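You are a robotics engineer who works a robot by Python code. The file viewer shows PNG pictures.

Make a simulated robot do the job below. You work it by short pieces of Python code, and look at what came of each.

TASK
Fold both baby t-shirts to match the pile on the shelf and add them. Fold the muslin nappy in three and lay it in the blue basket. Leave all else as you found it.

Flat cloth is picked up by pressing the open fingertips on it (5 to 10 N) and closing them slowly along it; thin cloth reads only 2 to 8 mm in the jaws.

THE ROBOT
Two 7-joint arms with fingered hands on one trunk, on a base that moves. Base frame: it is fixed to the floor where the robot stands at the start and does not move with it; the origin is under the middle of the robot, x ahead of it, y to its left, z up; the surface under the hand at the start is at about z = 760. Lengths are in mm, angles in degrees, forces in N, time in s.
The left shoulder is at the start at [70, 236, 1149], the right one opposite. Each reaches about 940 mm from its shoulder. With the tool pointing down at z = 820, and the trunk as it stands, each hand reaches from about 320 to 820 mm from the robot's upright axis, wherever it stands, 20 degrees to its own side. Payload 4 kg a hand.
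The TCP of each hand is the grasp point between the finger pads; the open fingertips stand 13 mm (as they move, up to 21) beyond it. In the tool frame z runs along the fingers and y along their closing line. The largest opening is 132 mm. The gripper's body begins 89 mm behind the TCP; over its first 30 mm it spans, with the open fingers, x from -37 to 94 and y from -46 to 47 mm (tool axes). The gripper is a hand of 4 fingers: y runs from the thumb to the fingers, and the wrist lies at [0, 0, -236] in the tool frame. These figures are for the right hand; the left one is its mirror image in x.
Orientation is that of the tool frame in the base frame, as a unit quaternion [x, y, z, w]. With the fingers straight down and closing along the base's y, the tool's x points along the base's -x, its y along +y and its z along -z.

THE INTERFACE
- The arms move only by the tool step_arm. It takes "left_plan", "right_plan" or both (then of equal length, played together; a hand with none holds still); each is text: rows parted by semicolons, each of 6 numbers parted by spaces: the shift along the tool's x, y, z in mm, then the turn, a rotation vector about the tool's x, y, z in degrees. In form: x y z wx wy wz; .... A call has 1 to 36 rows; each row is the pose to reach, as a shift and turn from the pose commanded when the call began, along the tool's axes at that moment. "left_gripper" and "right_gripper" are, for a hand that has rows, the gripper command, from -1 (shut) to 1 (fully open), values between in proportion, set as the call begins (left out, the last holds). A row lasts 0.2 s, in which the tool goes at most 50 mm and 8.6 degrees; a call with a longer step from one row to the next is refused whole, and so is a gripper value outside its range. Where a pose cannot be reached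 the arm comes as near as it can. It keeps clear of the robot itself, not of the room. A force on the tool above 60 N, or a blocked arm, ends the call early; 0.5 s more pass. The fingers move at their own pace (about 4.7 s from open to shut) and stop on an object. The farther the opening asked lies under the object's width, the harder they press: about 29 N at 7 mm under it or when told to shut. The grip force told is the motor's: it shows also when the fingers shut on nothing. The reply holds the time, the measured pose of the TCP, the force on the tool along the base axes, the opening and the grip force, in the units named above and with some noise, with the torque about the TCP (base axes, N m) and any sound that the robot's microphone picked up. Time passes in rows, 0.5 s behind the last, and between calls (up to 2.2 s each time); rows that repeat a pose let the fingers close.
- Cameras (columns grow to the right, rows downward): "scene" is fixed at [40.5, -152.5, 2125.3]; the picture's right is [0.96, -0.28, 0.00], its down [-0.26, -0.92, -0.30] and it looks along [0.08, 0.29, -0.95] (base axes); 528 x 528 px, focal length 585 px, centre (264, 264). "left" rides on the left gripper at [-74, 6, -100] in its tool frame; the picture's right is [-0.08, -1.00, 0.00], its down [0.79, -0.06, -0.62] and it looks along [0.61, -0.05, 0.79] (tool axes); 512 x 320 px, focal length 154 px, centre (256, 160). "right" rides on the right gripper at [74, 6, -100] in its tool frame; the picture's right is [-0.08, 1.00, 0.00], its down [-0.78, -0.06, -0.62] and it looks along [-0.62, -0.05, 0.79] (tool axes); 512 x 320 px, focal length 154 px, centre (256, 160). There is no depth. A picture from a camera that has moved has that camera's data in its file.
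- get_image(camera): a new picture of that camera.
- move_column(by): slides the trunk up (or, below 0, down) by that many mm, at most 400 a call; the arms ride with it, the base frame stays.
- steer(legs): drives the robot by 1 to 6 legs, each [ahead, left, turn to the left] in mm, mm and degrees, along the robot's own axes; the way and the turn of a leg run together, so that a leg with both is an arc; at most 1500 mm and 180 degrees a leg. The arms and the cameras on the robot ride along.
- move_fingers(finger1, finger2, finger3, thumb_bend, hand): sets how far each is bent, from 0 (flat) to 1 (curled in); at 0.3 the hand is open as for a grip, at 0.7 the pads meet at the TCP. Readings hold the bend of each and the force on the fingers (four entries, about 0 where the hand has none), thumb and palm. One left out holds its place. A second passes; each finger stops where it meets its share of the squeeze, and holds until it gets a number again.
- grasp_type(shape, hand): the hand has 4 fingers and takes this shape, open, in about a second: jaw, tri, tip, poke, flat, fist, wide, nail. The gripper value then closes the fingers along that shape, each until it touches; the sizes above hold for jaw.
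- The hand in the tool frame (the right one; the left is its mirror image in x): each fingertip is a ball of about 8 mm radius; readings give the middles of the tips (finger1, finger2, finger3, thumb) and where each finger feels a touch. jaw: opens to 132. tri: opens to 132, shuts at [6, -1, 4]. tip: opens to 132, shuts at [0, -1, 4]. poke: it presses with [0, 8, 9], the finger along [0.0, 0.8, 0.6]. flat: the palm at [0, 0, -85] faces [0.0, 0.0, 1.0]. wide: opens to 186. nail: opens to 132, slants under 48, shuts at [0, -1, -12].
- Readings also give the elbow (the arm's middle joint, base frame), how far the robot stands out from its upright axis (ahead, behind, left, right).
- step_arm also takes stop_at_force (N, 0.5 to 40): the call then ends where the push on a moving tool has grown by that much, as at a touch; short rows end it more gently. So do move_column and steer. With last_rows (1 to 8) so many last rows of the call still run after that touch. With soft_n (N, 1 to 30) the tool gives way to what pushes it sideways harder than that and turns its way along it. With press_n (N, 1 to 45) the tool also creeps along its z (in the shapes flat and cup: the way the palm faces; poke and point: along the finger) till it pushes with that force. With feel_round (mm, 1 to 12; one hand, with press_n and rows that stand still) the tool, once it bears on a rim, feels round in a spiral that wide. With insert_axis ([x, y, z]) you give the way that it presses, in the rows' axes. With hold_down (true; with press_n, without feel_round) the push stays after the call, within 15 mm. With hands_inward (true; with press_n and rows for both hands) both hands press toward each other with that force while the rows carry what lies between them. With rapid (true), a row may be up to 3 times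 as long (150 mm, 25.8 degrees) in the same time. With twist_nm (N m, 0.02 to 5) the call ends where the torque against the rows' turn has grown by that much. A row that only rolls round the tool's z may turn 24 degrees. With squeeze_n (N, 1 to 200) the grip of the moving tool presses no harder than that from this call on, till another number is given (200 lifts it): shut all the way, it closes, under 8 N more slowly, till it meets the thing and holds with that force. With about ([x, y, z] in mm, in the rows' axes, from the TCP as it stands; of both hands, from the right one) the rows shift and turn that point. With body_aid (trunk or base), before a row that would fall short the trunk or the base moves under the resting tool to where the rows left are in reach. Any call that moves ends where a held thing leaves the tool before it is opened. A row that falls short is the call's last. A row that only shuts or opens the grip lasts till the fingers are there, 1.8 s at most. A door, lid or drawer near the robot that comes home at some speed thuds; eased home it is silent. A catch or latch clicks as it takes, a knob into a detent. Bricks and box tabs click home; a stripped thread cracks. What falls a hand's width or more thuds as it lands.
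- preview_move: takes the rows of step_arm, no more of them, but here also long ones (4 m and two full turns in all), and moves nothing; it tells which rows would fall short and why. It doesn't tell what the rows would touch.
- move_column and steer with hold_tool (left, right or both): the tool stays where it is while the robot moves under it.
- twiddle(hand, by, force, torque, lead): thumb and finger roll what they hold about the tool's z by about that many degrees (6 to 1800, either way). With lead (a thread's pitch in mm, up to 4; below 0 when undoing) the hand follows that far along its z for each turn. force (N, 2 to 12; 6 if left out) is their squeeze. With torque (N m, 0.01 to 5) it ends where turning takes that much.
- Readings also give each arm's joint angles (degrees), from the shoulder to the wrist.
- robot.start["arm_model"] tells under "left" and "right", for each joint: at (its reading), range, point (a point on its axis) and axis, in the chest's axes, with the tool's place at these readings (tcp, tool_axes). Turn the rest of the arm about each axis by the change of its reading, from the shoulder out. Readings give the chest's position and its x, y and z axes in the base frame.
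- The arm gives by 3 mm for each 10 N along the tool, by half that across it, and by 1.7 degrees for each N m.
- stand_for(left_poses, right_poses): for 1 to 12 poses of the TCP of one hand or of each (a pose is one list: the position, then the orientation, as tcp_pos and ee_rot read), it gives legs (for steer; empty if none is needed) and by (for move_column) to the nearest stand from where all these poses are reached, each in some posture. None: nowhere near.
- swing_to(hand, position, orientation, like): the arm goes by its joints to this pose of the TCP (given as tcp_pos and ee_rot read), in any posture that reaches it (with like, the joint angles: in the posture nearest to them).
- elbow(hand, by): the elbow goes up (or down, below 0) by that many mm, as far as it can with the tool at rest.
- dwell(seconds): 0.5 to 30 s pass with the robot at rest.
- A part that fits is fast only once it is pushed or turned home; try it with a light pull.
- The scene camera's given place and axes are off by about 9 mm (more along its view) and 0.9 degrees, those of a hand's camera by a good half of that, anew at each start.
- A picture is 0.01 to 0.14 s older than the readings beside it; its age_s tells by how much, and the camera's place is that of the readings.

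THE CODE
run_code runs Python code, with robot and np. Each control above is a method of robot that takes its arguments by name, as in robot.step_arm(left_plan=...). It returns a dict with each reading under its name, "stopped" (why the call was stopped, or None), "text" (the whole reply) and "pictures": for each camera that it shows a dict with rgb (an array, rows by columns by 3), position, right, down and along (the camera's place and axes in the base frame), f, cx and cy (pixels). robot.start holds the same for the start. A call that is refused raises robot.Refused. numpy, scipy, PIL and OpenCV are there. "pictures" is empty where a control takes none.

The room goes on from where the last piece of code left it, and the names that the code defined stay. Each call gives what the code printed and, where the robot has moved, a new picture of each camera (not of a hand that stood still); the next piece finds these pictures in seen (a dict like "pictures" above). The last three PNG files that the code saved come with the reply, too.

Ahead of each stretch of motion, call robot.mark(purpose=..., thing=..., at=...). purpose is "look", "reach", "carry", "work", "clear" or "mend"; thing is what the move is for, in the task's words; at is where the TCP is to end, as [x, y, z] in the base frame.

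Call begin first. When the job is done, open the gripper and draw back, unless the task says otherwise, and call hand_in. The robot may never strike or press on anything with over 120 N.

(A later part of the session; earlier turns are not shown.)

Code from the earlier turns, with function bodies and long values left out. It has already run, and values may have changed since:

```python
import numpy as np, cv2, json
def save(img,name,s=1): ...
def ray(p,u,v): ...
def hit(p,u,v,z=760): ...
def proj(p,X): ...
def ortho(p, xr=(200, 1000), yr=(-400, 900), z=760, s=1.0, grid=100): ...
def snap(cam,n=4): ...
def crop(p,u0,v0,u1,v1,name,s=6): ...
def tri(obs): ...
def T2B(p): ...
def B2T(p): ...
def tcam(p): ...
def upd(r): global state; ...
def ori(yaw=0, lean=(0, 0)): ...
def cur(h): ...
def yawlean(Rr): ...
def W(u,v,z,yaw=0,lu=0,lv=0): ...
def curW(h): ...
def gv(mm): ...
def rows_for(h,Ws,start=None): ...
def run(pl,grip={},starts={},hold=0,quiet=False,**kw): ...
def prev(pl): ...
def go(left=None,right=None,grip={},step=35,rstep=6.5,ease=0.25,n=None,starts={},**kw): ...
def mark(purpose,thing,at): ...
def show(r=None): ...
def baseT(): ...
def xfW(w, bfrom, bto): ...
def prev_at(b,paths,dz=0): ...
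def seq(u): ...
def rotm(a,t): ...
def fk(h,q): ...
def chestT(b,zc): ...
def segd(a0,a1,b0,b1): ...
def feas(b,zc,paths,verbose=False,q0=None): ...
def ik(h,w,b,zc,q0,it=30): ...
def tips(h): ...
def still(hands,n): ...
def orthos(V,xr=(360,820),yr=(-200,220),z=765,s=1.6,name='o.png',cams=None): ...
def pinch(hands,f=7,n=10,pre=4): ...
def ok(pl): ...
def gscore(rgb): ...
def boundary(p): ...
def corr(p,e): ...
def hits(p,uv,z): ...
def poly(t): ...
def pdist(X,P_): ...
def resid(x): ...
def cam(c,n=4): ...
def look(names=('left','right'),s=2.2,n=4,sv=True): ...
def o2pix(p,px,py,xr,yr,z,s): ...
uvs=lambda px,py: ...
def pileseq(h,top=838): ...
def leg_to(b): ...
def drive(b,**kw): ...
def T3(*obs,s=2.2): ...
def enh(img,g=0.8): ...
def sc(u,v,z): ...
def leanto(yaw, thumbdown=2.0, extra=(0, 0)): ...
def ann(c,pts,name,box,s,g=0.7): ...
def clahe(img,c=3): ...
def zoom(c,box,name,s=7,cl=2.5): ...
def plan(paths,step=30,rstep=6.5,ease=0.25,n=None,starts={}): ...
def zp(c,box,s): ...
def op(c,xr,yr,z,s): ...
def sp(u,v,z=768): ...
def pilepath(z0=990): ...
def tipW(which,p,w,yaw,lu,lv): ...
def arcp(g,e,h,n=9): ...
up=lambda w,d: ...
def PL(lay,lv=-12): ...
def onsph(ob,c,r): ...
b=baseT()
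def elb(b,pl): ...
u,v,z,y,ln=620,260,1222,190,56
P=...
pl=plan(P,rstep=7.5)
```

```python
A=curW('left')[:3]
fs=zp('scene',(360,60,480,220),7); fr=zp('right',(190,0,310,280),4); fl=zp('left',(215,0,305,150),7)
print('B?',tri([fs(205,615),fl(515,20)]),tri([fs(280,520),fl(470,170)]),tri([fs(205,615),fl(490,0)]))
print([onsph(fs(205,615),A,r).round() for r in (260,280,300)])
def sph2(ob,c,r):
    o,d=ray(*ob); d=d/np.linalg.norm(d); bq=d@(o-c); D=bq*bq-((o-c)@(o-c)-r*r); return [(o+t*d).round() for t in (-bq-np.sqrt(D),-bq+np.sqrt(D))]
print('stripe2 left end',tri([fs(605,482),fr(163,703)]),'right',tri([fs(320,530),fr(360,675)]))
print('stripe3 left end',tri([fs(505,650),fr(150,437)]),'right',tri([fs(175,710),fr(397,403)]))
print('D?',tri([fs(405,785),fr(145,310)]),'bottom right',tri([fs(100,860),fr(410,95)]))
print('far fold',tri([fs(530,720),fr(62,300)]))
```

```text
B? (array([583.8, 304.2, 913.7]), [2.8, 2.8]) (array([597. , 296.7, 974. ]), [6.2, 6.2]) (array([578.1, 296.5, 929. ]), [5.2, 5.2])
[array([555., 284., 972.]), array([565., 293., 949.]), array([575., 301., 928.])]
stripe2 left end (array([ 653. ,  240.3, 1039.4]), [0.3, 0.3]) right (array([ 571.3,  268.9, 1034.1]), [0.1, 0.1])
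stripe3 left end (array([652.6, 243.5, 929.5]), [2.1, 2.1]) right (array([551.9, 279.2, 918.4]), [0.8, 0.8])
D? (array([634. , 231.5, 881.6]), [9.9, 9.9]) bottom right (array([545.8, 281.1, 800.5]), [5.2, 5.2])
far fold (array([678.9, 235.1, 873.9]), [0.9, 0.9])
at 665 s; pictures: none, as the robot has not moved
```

```python
b=baseT()
P={'left':[W(625,262,1268,215,-22,-3),W(630,262,1285,265,-24,-3)],
   'right':[W(572,108,1005,74,-16,-56),W(560,108,1020,66,-22,-55)]}
pl=plan(P,rstep=7.5)
print(len(pl['left']),feas(b,1148.5,pl),ok(pl),elb(b,pl))
if ok(pl):
    mark('mend','muslin nappy',pl['left'][-1])
    run(pl,hold=2)
    V=look(['scene','left','right'])
```

```text
14 (np.float64(0.0), 4, 350) True {'left': (np.float64(358.0), np.float64(373.0), array([ 250.,  358., 1458.]), 4), 'right': (np.float64(-425.0), np.float64(-415.0), array([ 453., -415., 1105.]), 17)}
t 668.5 stopped None base [84.6, 13.7, 12.5]
  left [ 629.7  261.5 1284.8  265.1  -24.    -3.2] F [-0.6  0.5 -1.2] w 6.2 gf 28.9 elb [ 260.  372. 1451.] j [ 164.   27. -130.   86.  -85.   42.  128.]
  right [ 559.8  108.6 1019.4   66.2  -21.8  -54.9] F [ 0.5 -0.1 -0.1] w 44.6 gf 0.1 elb [ 441. -420. 1237.] j [ 109.   37. -104.  129.  -24.  -14.   23.]
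["left joints allow a turn about the tool's z of: [300.0, -40.0]", "right joints allow a turn about the tool's z of: [150.0, -200.0]"]
at 669 s; pictures: scene, right, left, scene.png, left.png, right.png
```

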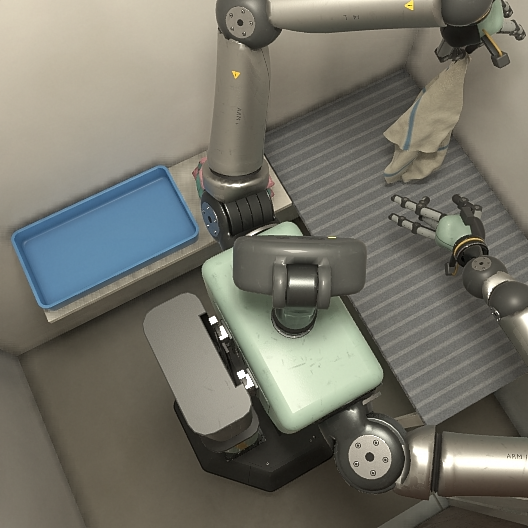

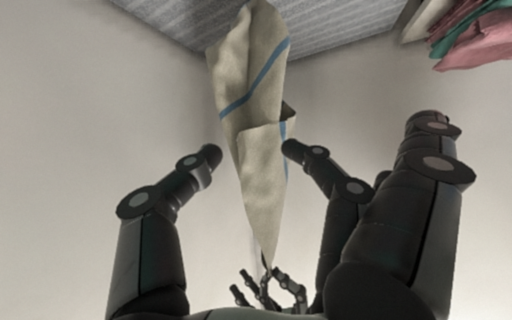

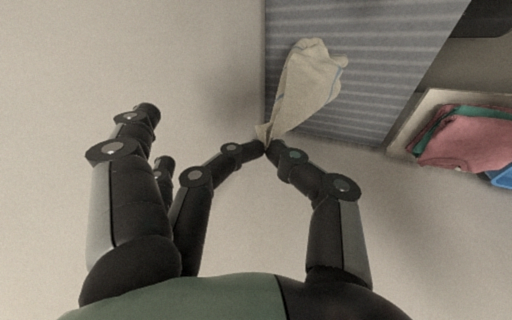

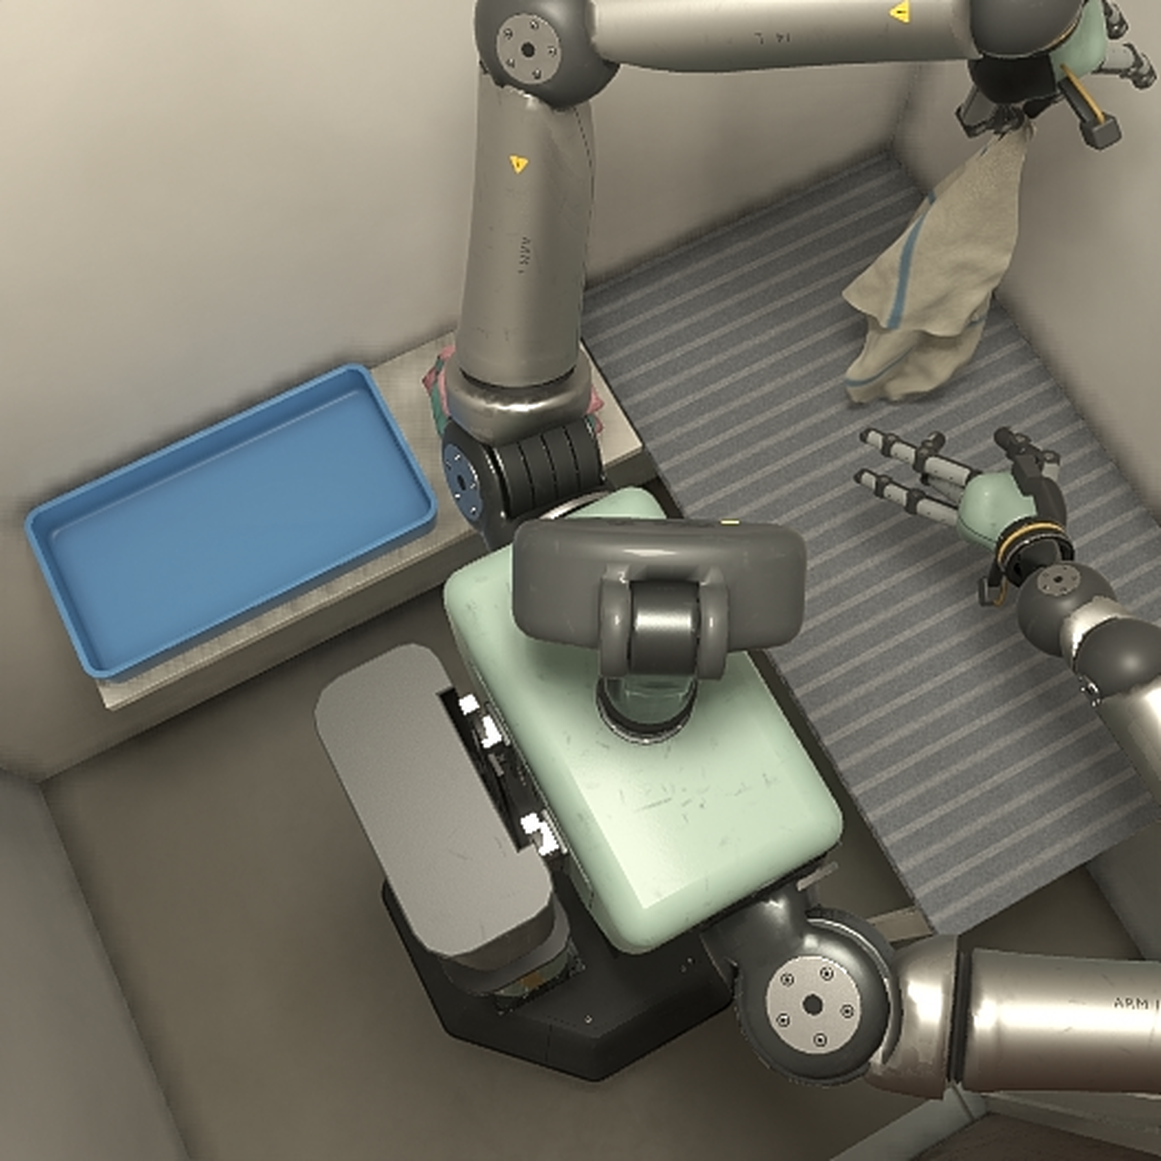

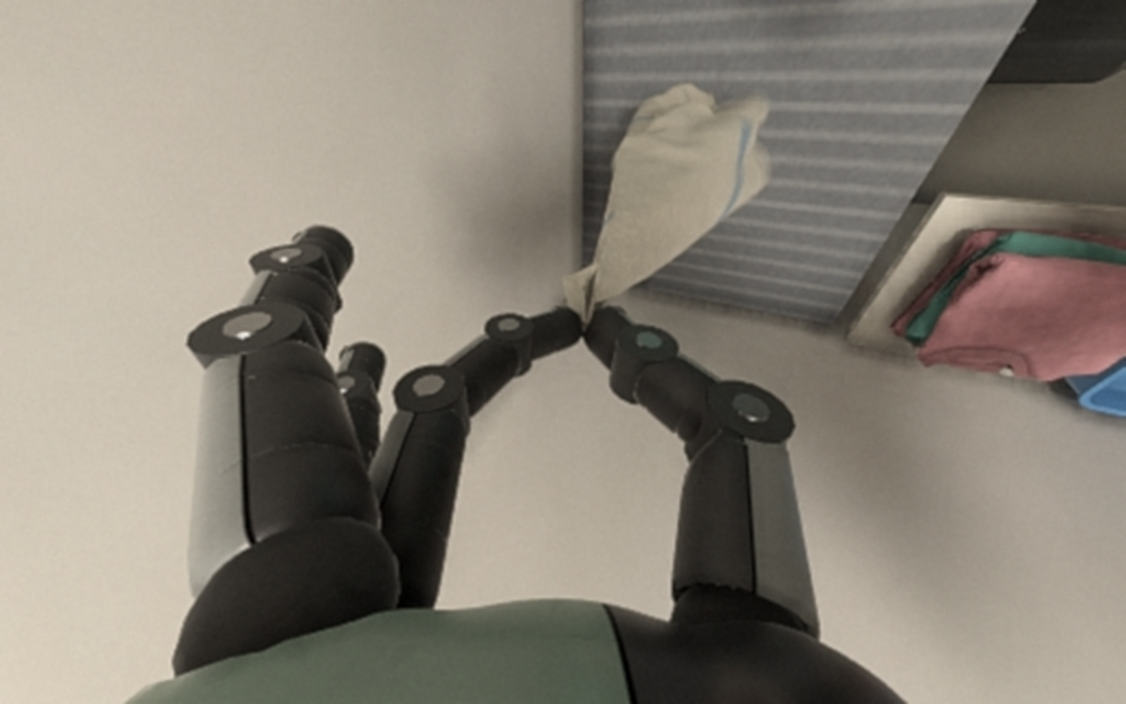

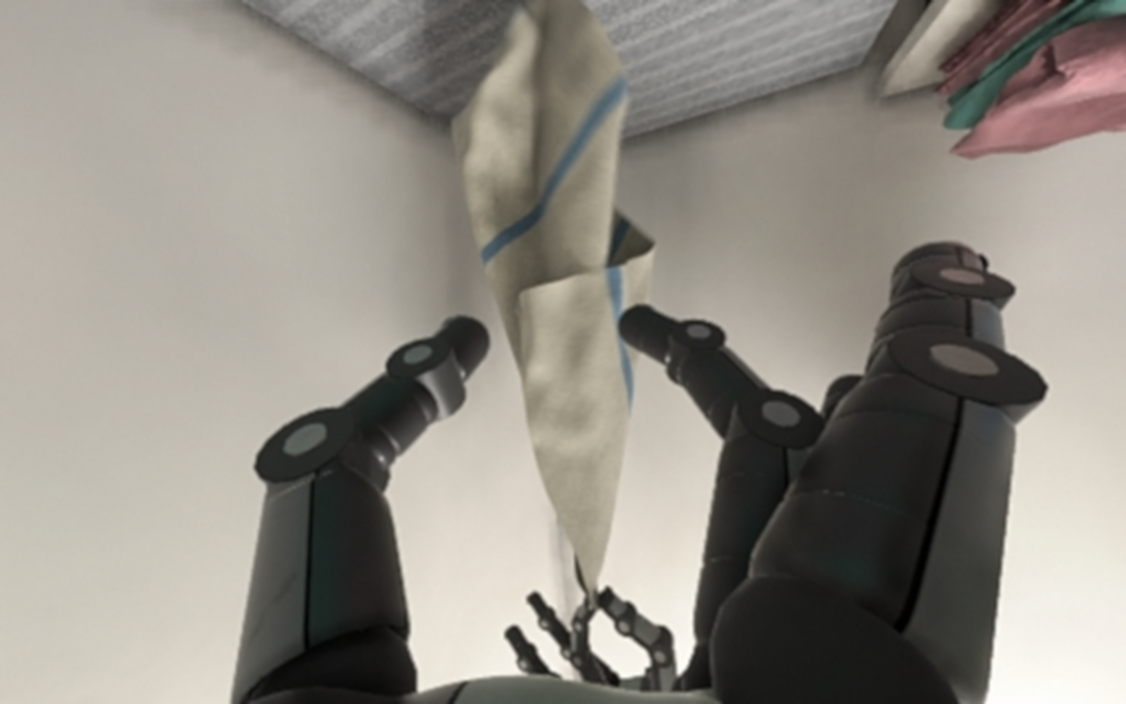

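```python
V=look(sv=False,n=8)
zoom('scene',(360,40,490,200),'s.png',7)
zoom('right',(190,0,320,280),'r.png',4)
zoom('left',(250,20,370,150),'l.png',7)
```

```text
at 673 s; pictures: s.png, r.png, l.png
```

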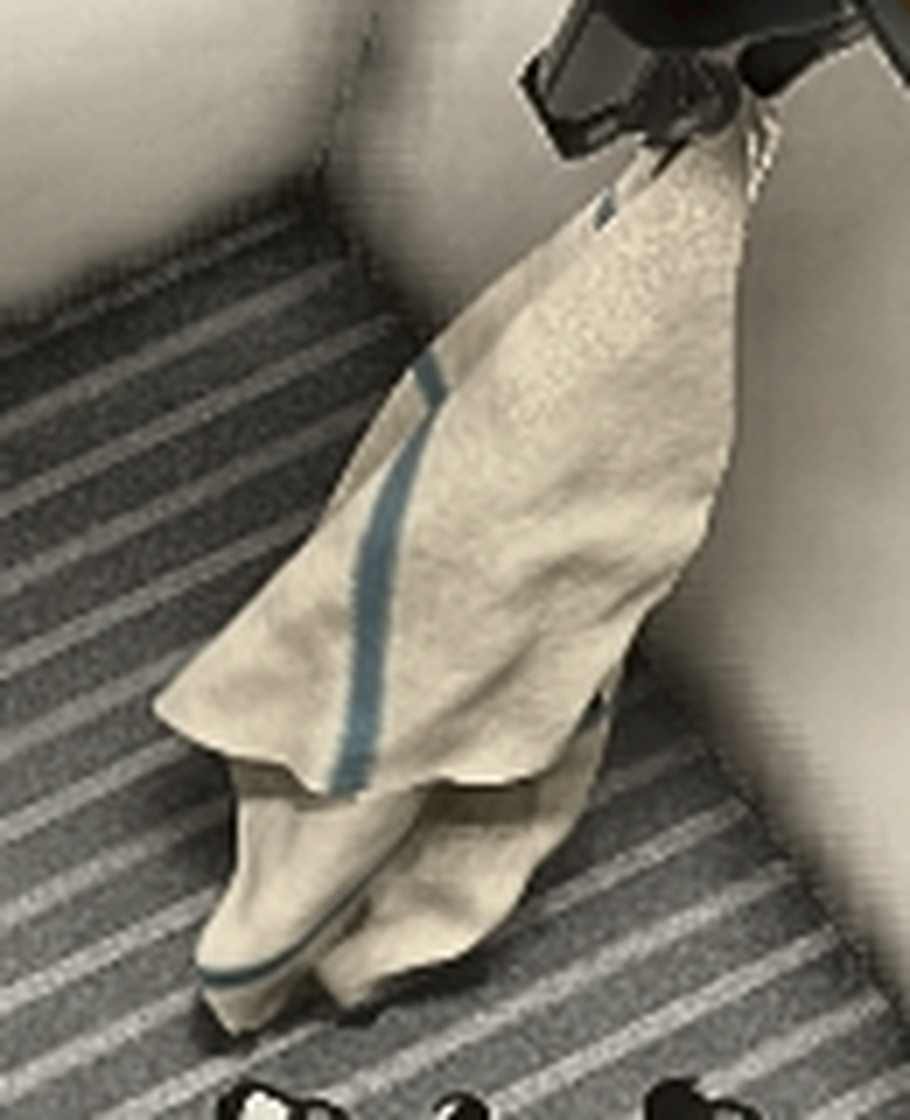

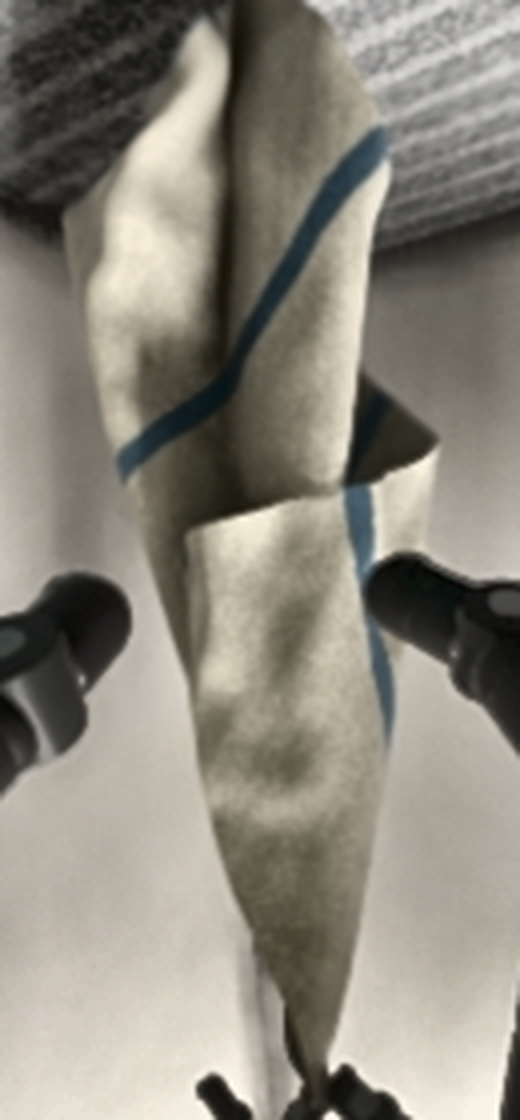

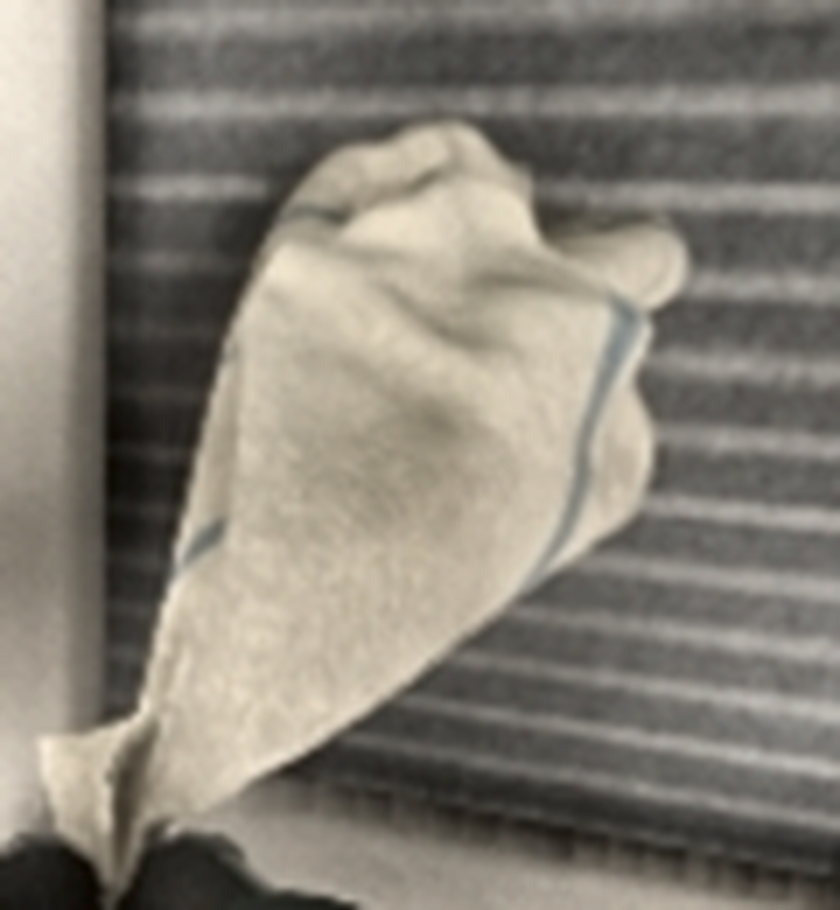

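```python
fs=zp('scene',(360,40,490,200),7); fr=zp('right',(190,0,320,280),4); fl=zp('left',(250,20,370,150),7)
print('B',tri([fs(540,778),fr(187,533)]),tri([fs(540,778),fr(187,533),fl(345,232)]),tri([fr(187,533),fl(345,232)]),tri([fr(187,533),fl(400,195)]))
print('stripe end',tri([fs(350,795),fr(358,485)]),tri([fs(350,795),fr(358,485),fl(628,300)]))
print('fold',tri([fs(155,710),fr(438,442)]))
print('AB edge mid',tri([fs(705,530),fr(205,790)]),tri([fs(705,530),fl(280,245)]),tri([fr(205,790),fl(280,245)]))
print('AB edge low',tri([fs(630,640),fr(195,690)]))
print('BC mid',tri([fs(440,780),fr(270,505)]))
print('2nd stripe far',tri([fs(595,705),fr(122,468)]),tri([fs(200,975),fr(385,140)]))
print(tips('right'))
```

```text
B (array([634.8, 217.8, 996. ]), [4.2, 4.2]) (array([649.9, 230. , 991.2]), [15.8, 5.7, 14.8]) (array([658.3, 237.4, 996.5]), [5.6, 5.6]) (array([647.6, 226.8, 996.8]), [2.1, 2.1])
stripe end (array([578.5, 245.8, 986.1]), [1.9, 1.9]) (array([581.4, 248.5, 984.6]), [2.2, 3.8, 3.6])
fold (array([554.1, 308.5, 965. ]), [1.6, 1.6])
AB edge mid (array([ 652.4,  226.8, 1109.4]), [1.0, 1.0]) (array([ 651.2,  223. , 1114.2]), [1.7, 1.7]) (array([ 651.7,  223.7, 1108.3]), [2.2, 2.2])
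AB edge low (array([ 645.2,  222.6, 1061.5]), [2.1, 2.1])
BC mid (array([608.6, 235.5, 988.8]), [1.7, 1.7])
2nd stripe far (array([682.2, 243. , 962.6]), [3.1, 3.1]) (array([559.4, 254.3, 864.7]), [0.2, 0.2])
[[ 456.8  128.2 1009.3]
 [ 533.9  125.8 1017.9]
 [ 467.6  149.2 1048.4]
 [ 590.5   99.6 1015.7]]
at 673 s; pictures: none, as the robot has not moved
```

```python
P={'left':[W(630,262,1285,212,-24,-3)],
   'right':[W(578,160,1038,74,-17,-60)]}
pl=plan(P,rstep=5.5)
print(len(pl['left']),feas(b,1148.5,pl),ok(pl),elb(b,pl))
if ok(pl):
    mark('mend','muslin nappy',pl['right'][-1])
    run(pl,grip={'right':38})
```

```text
13 (np.float64(0.0), 4, 342) True {'left': (np.float64(358.0), np.float64(359.0), array([ 250.,  358., 1458.]), 4), 'right': (np.float64(-423.0), np.float64(-382.0), array([ 472., -382., 1123.]), 17)}
t 676.6 stopped None base [84.6, 13.8, 12.5]
  left [ 629.5  261.7 1285.4  212.1  -23.9   -2.8] F [-0.7  0.4 -1.2] w 6.2 gf 29.6 elb [ 244.  359. 1461.] j [ 168.   25. -138.   88.  -78.   46.   78.]
  right [ 578.1  159.8 1038.    73.4  -17.4  -60. ] F [ 0.4 -0.2 -0.1] w 37.0 gf 0.1 elb [ 461. -384. 1233.] j [ 107.   30. -103.  120.  -19.   -8.   17.]
["left joints allow a turn about the tool's z of: [250.0, -90.0]", "right joints allow a turn about the tool's z of: [170.0, -200.0]"]
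at 677 s; pictures: scene, right, left
```

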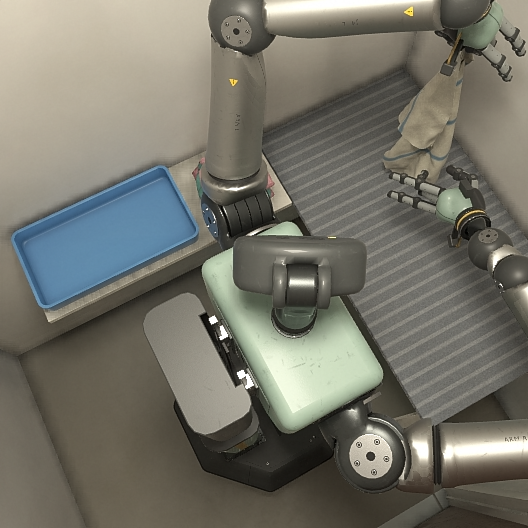

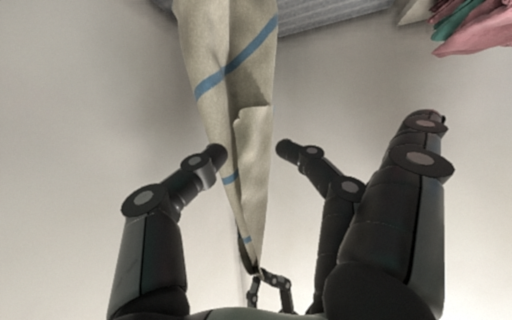

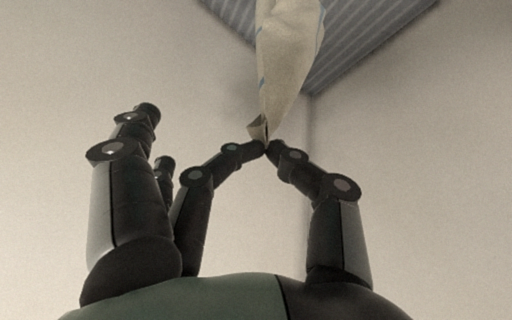

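```python
V=look(sv=False,n=8)
zoom('scene',(360,40,490,220),'s.png',6)
zoom('right',(170,0,340,280),'r.png',4)
zoom('left',(220,0,370,150),'l.png',6)
```

```text
at 677 s; pictures: s.png, r.png, l.png
```

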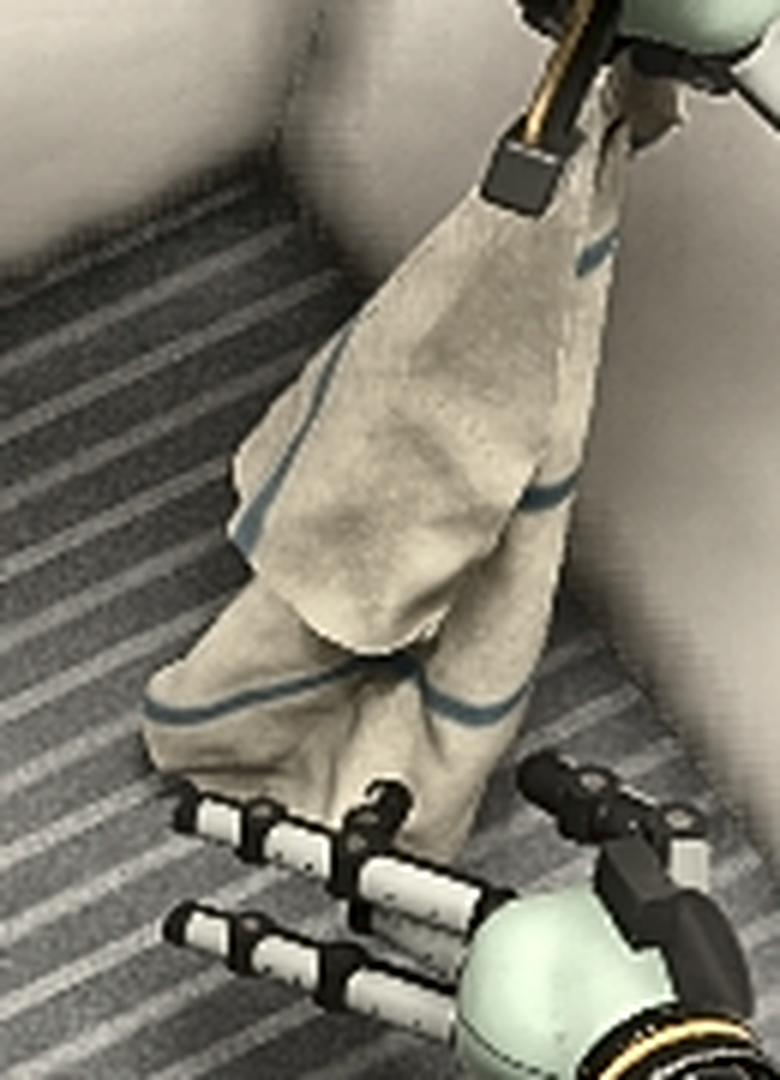

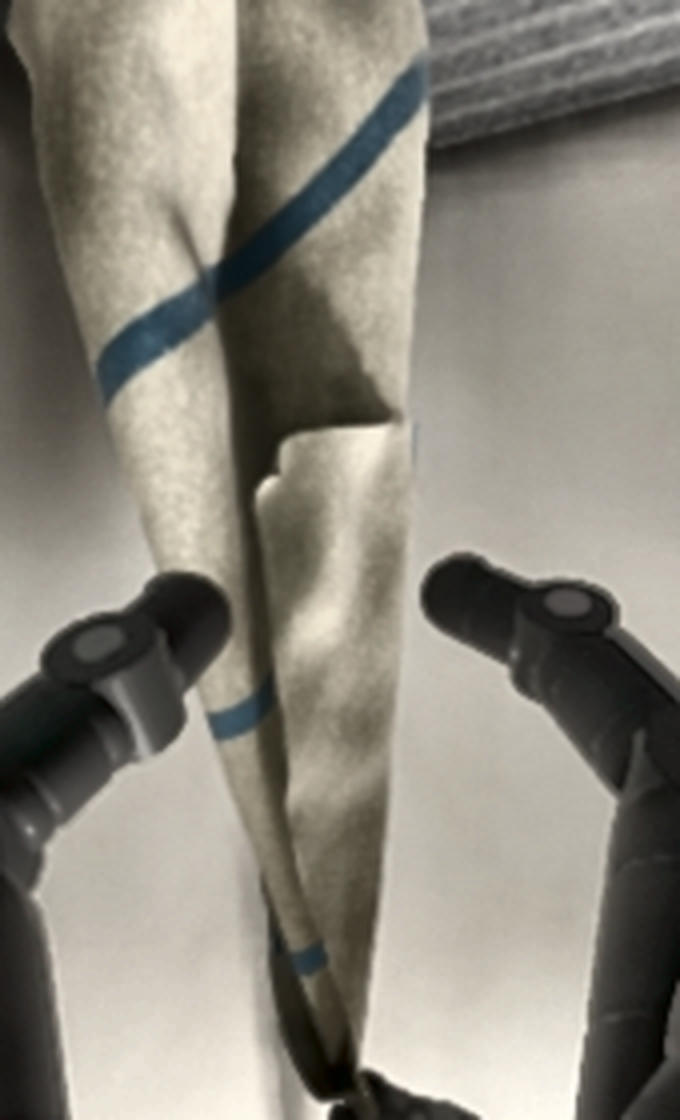

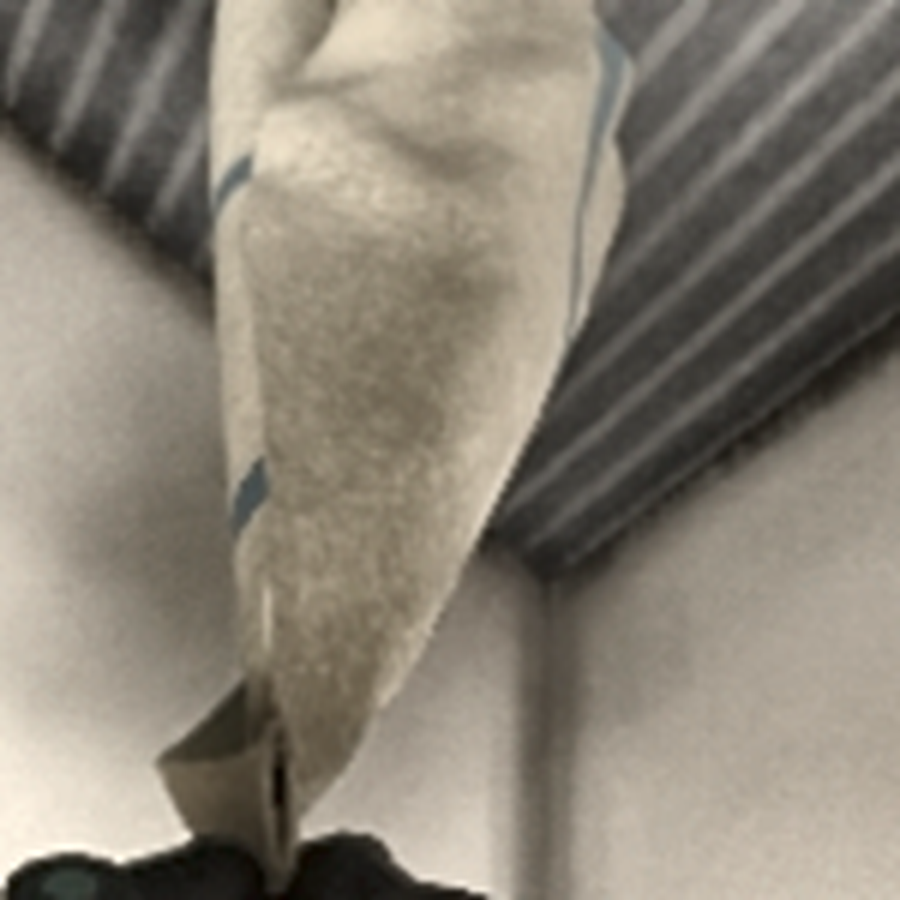

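```python
fs=zp('scene',(360,40,490,220),6); fr=zp('right',(170,0,340,280),4); fl=zp('left',(220,0,370,150),6)
print('B1',tri([fs(418,640),fr(283,437)]))
print('B2',tri([fs(440,622),fr(258,490)]),tri([fs(450,590),fr(258,490)]))
print('BC',tri([fs(385,655),fr(335,428)]),tri([fs(345,650),fr(385,425)]),tri([fs(245,555),fr(416,425)]))
print('AB',tri([fs(520,505),fr(280,680)]),tri([fs(540,460),fr(288,800)]))
print('behind',tri([fs(420,685),fr(215,290)]),tri([fs(480,718),fr(150,335)]),tri([fs(525,690),fr(103,385)]),tri([fs(575,478),fr(215,730)]))
print(tips('right'))
for k in ('cx',): pass
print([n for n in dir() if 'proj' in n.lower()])
```

```text
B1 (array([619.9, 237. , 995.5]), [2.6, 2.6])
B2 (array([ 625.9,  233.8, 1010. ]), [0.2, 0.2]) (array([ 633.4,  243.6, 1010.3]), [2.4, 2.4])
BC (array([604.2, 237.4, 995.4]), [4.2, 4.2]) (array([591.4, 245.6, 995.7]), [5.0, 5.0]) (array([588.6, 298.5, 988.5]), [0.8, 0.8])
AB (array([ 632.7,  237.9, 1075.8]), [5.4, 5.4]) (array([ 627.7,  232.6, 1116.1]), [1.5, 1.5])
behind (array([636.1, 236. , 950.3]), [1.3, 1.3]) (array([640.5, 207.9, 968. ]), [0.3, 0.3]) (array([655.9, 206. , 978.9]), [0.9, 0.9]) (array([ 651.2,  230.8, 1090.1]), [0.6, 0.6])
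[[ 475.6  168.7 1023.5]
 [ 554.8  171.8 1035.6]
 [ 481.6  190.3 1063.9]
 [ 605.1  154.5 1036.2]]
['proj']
at 677 s; pictures: none, as the robot has not moved
```

```python
def lean(ang,az): return (-ang*np.cos(np.radians(az)),-ang*np.sin(np.radians(az)))
gB=W(601,251,1020,65,*lean(63,65))
pre=W(584,208,1027,68,*lean(63,68))
pl=plan({'right':[pre,gB]},step=16)
print(len(pl['right']),ok(pl),elb(b,pl))
if ok(pl):
    mark('mend','muslin nappy',gB)
    run(pl,grip={'right':43})
    V=look(sv=False,n=6)
    zoom('scene',(360,60,490,220),'s.png',6)
    zoom('right',(170,40,340,260),'r.png',5)
    print(tips('right'))
```

```text
9 True {'right': (np.float64(-382.0), np.float64(-289.0), array([ 500., -289., 1155.]), 26)}
t 679.1 stopped None base [84.6, 13.8, 12.5]
  left [ 629.4  262.2 1285.3  212.1  -23.9   -2.8] F [-0.6  0.5 -0.8] w 6.2 gf 28.8 elb [ 245.  360. 1461.] j [ 168.   25. -138.   88.  -78.   46.   78.]
  right [ 601.   251.4 1020.1   65.3  -26.3  -57.1] F [ 0.2 -0.4  0.1] w 42.4 gf 0.1 elb [ 494. -283. 1227.] j [ 104.   13. -102.  109.  -22.  -21.   24.]
["right joints allow a turn about the tool's z of: [190.0, -220.0]"]
[[ 501.   275.1 1004.8]
 [ 576.8  266.9 1017.8]
 [ 509.6  295.5 1045.3]
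 [ 630.4  240.7 1019.3]]
at 680 s; pictures: scene, right, s.png, r.png
```

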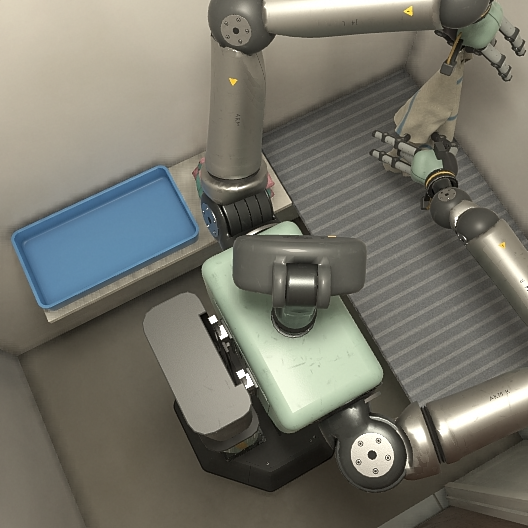

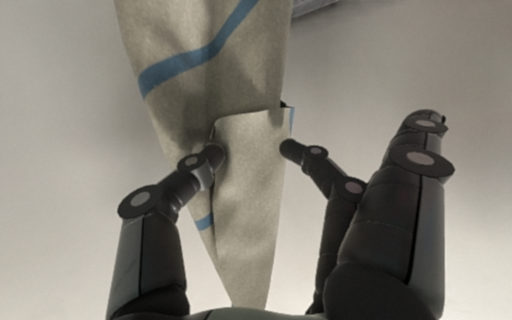

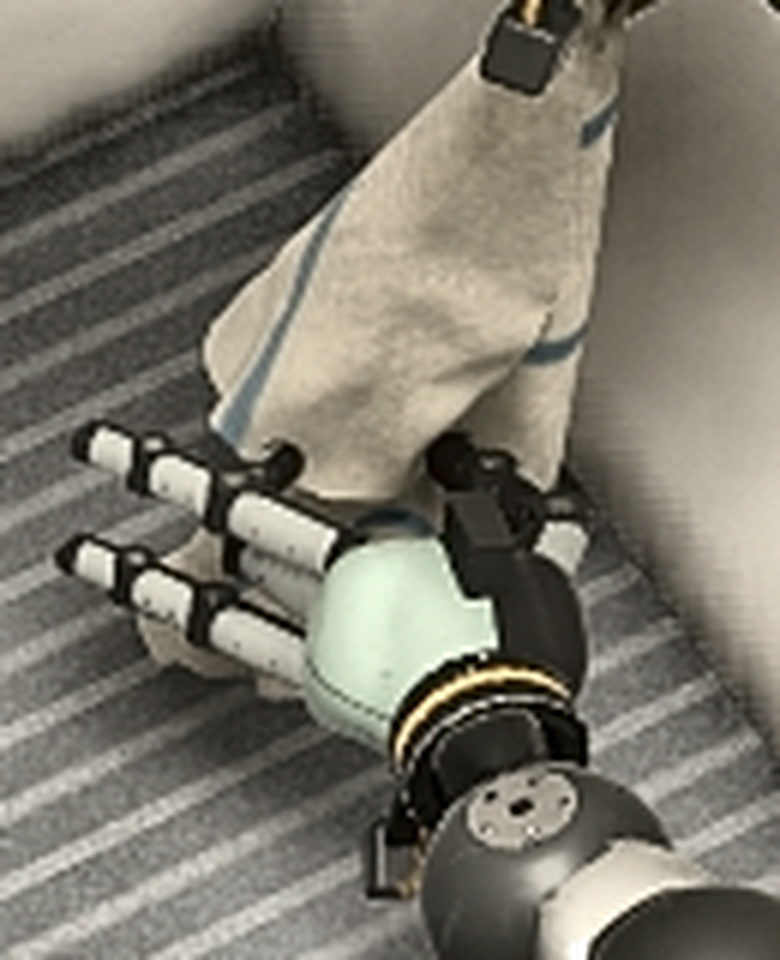

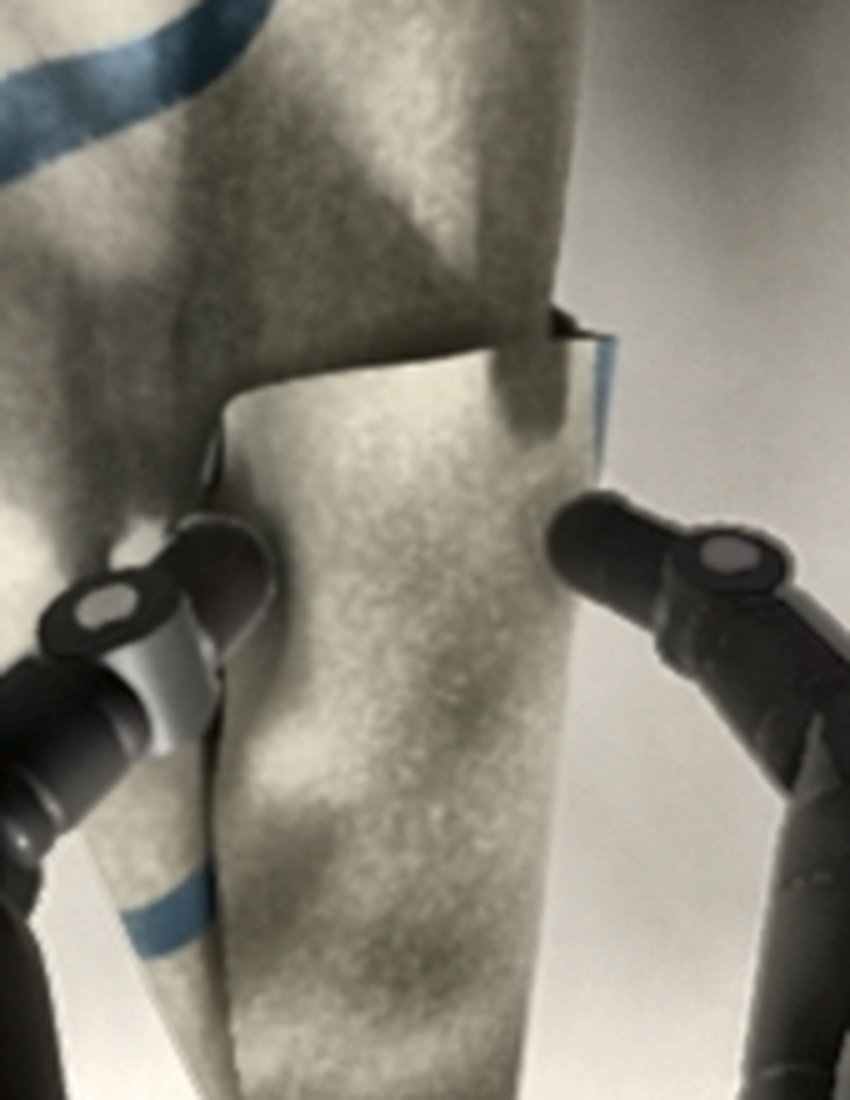

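```python
g2=gB+np.array([1,9,-2,0,0,0])
pl=plan({'right':[g2]},n=5); pl={'right':np.vstack([pl['right'],[g2]*5])}
mark('mend','muslin nappy',g2)
a={'right_plan':rows_for('right',pl['right']),'right_gripper':-1}
r=upd(robot.step_arm(**a)); show(r)
V=look(sv=False,n=6)
zoom('scene',(360,60,490,220),'s.png',6)
zoom('right',(170,40,340,260),'r.png',5)
```

```text
t 682.6 stopped None base [84.6, 13.7, 12.5]
  left [ 629.3  262.2 1285.3  212.1  -23.9   -2.8] F [-0.4  0.6 -0.8] w 6.2 gf 29.1 elb [ 245.  360. 1461.] j [ 168.   25. -138.   88.  -78.   46.   78.]
  right [ 601.9  259.8 1018.7   64.8  -26.8  -56.8] F [ 0.5 -0.2  0.3] w 0.0 gf 29.0 elb [ 495. -273. 1226.] j [ 104.   11. -101.  107.  -23.  -22.   25.]
["right joints allow a turn about the tool's z of: [190.0, -200.0]"]
at 683 s; pictures: scene, right, s.png, r.png
```

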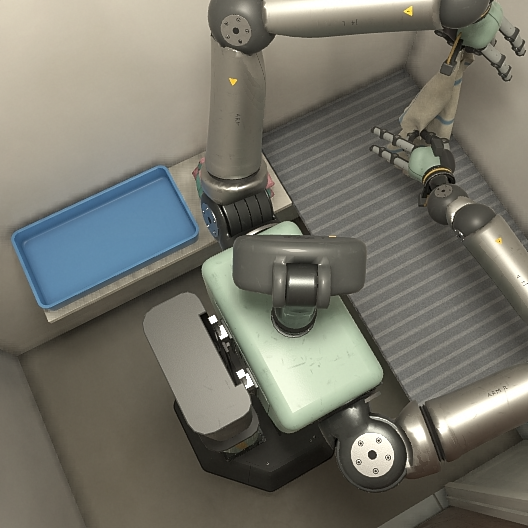

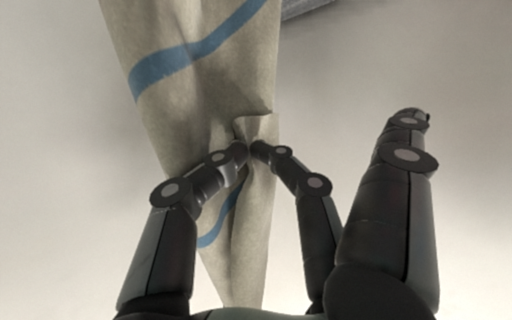

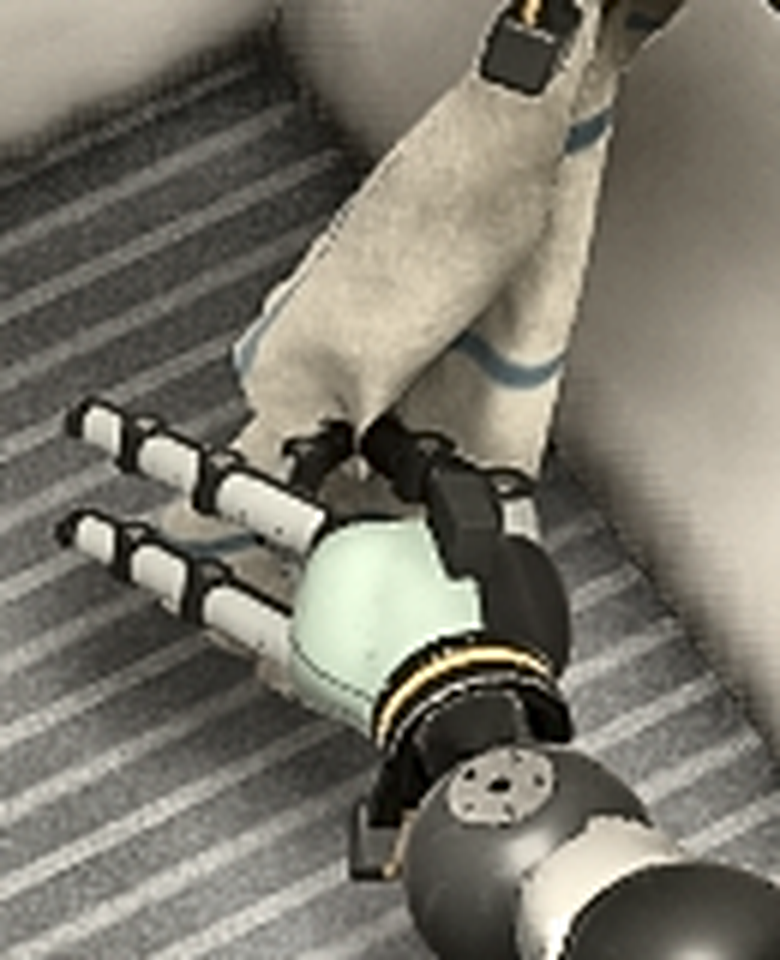

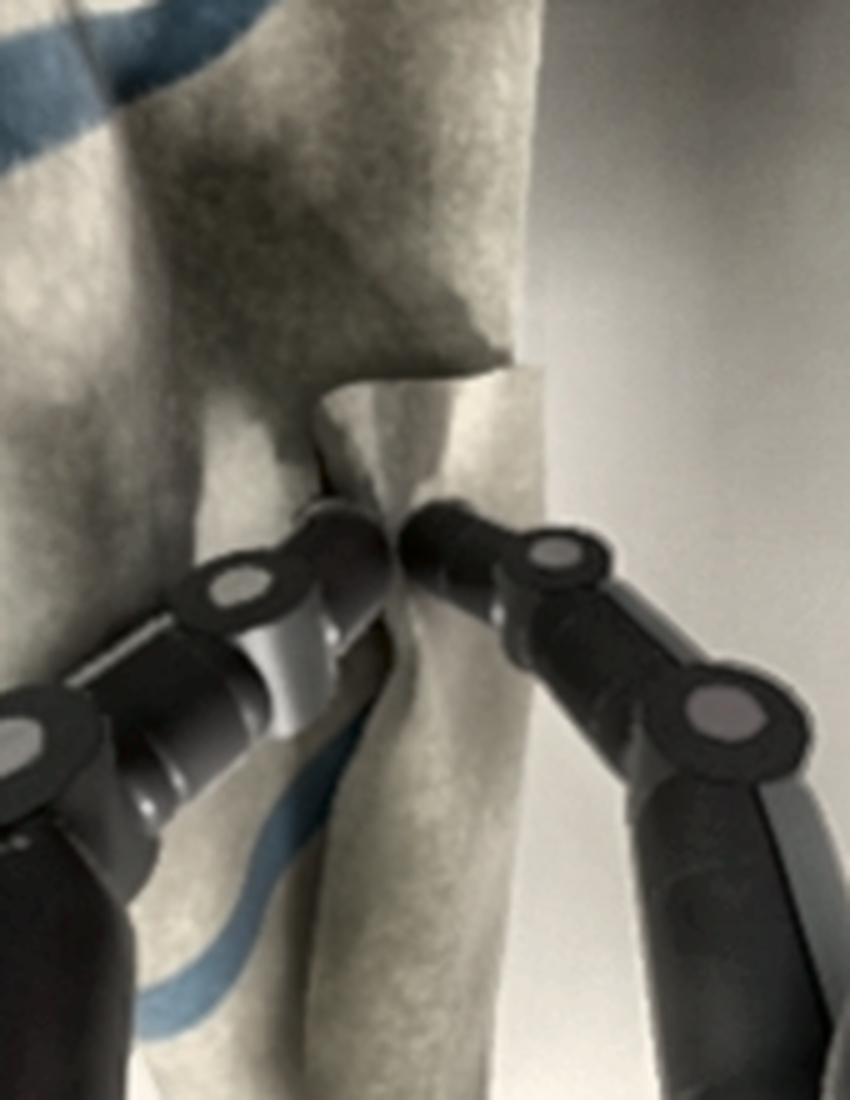

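```python
P={'left':[W(622,255,1272,195,-23,-3)],'right':[W(590,200,1028,68,*lean(56,68))]}
pl=plan(P,step=16,rstep=4)
mark('mend','muslin nappy',pl['right'][-1])
run(pl)
V=look(sv=False,n=6)
zoom('scene',(360,60,490,220),'s.png',6)
zoom('right',(170,40,340,260),'r.png',5)
```

```text
t 684.4 stopped None base [84.6, 13.8, 12.5]
  left [ 622.5  254.8 1271.5  195.   -23.4   -2.9] F [-0.6  0.6 -1.1] w 6.2 gf 29.4 elb [ 239.  364. 1461.] j [ 169.   25. -138.   92.  -75.   46.   65.]
  right [ 589.9  200.  1027.2   67.9  -20.9  -52.3] F [ 0.3 -0.2  0. ] w 0.0 gf 29.1 elb [ 479. -321. 1253.] j [ 109.   19. -101.  113.  -29.  -12.   27.]
["left joints allow a turn about the tool's z of: [230.0, -110.0]", "right joints allow a turn about the tool's z of: [160.0, -220.0]"]
at 686 s; pictures: scene, right, left, s.png, r.png
```

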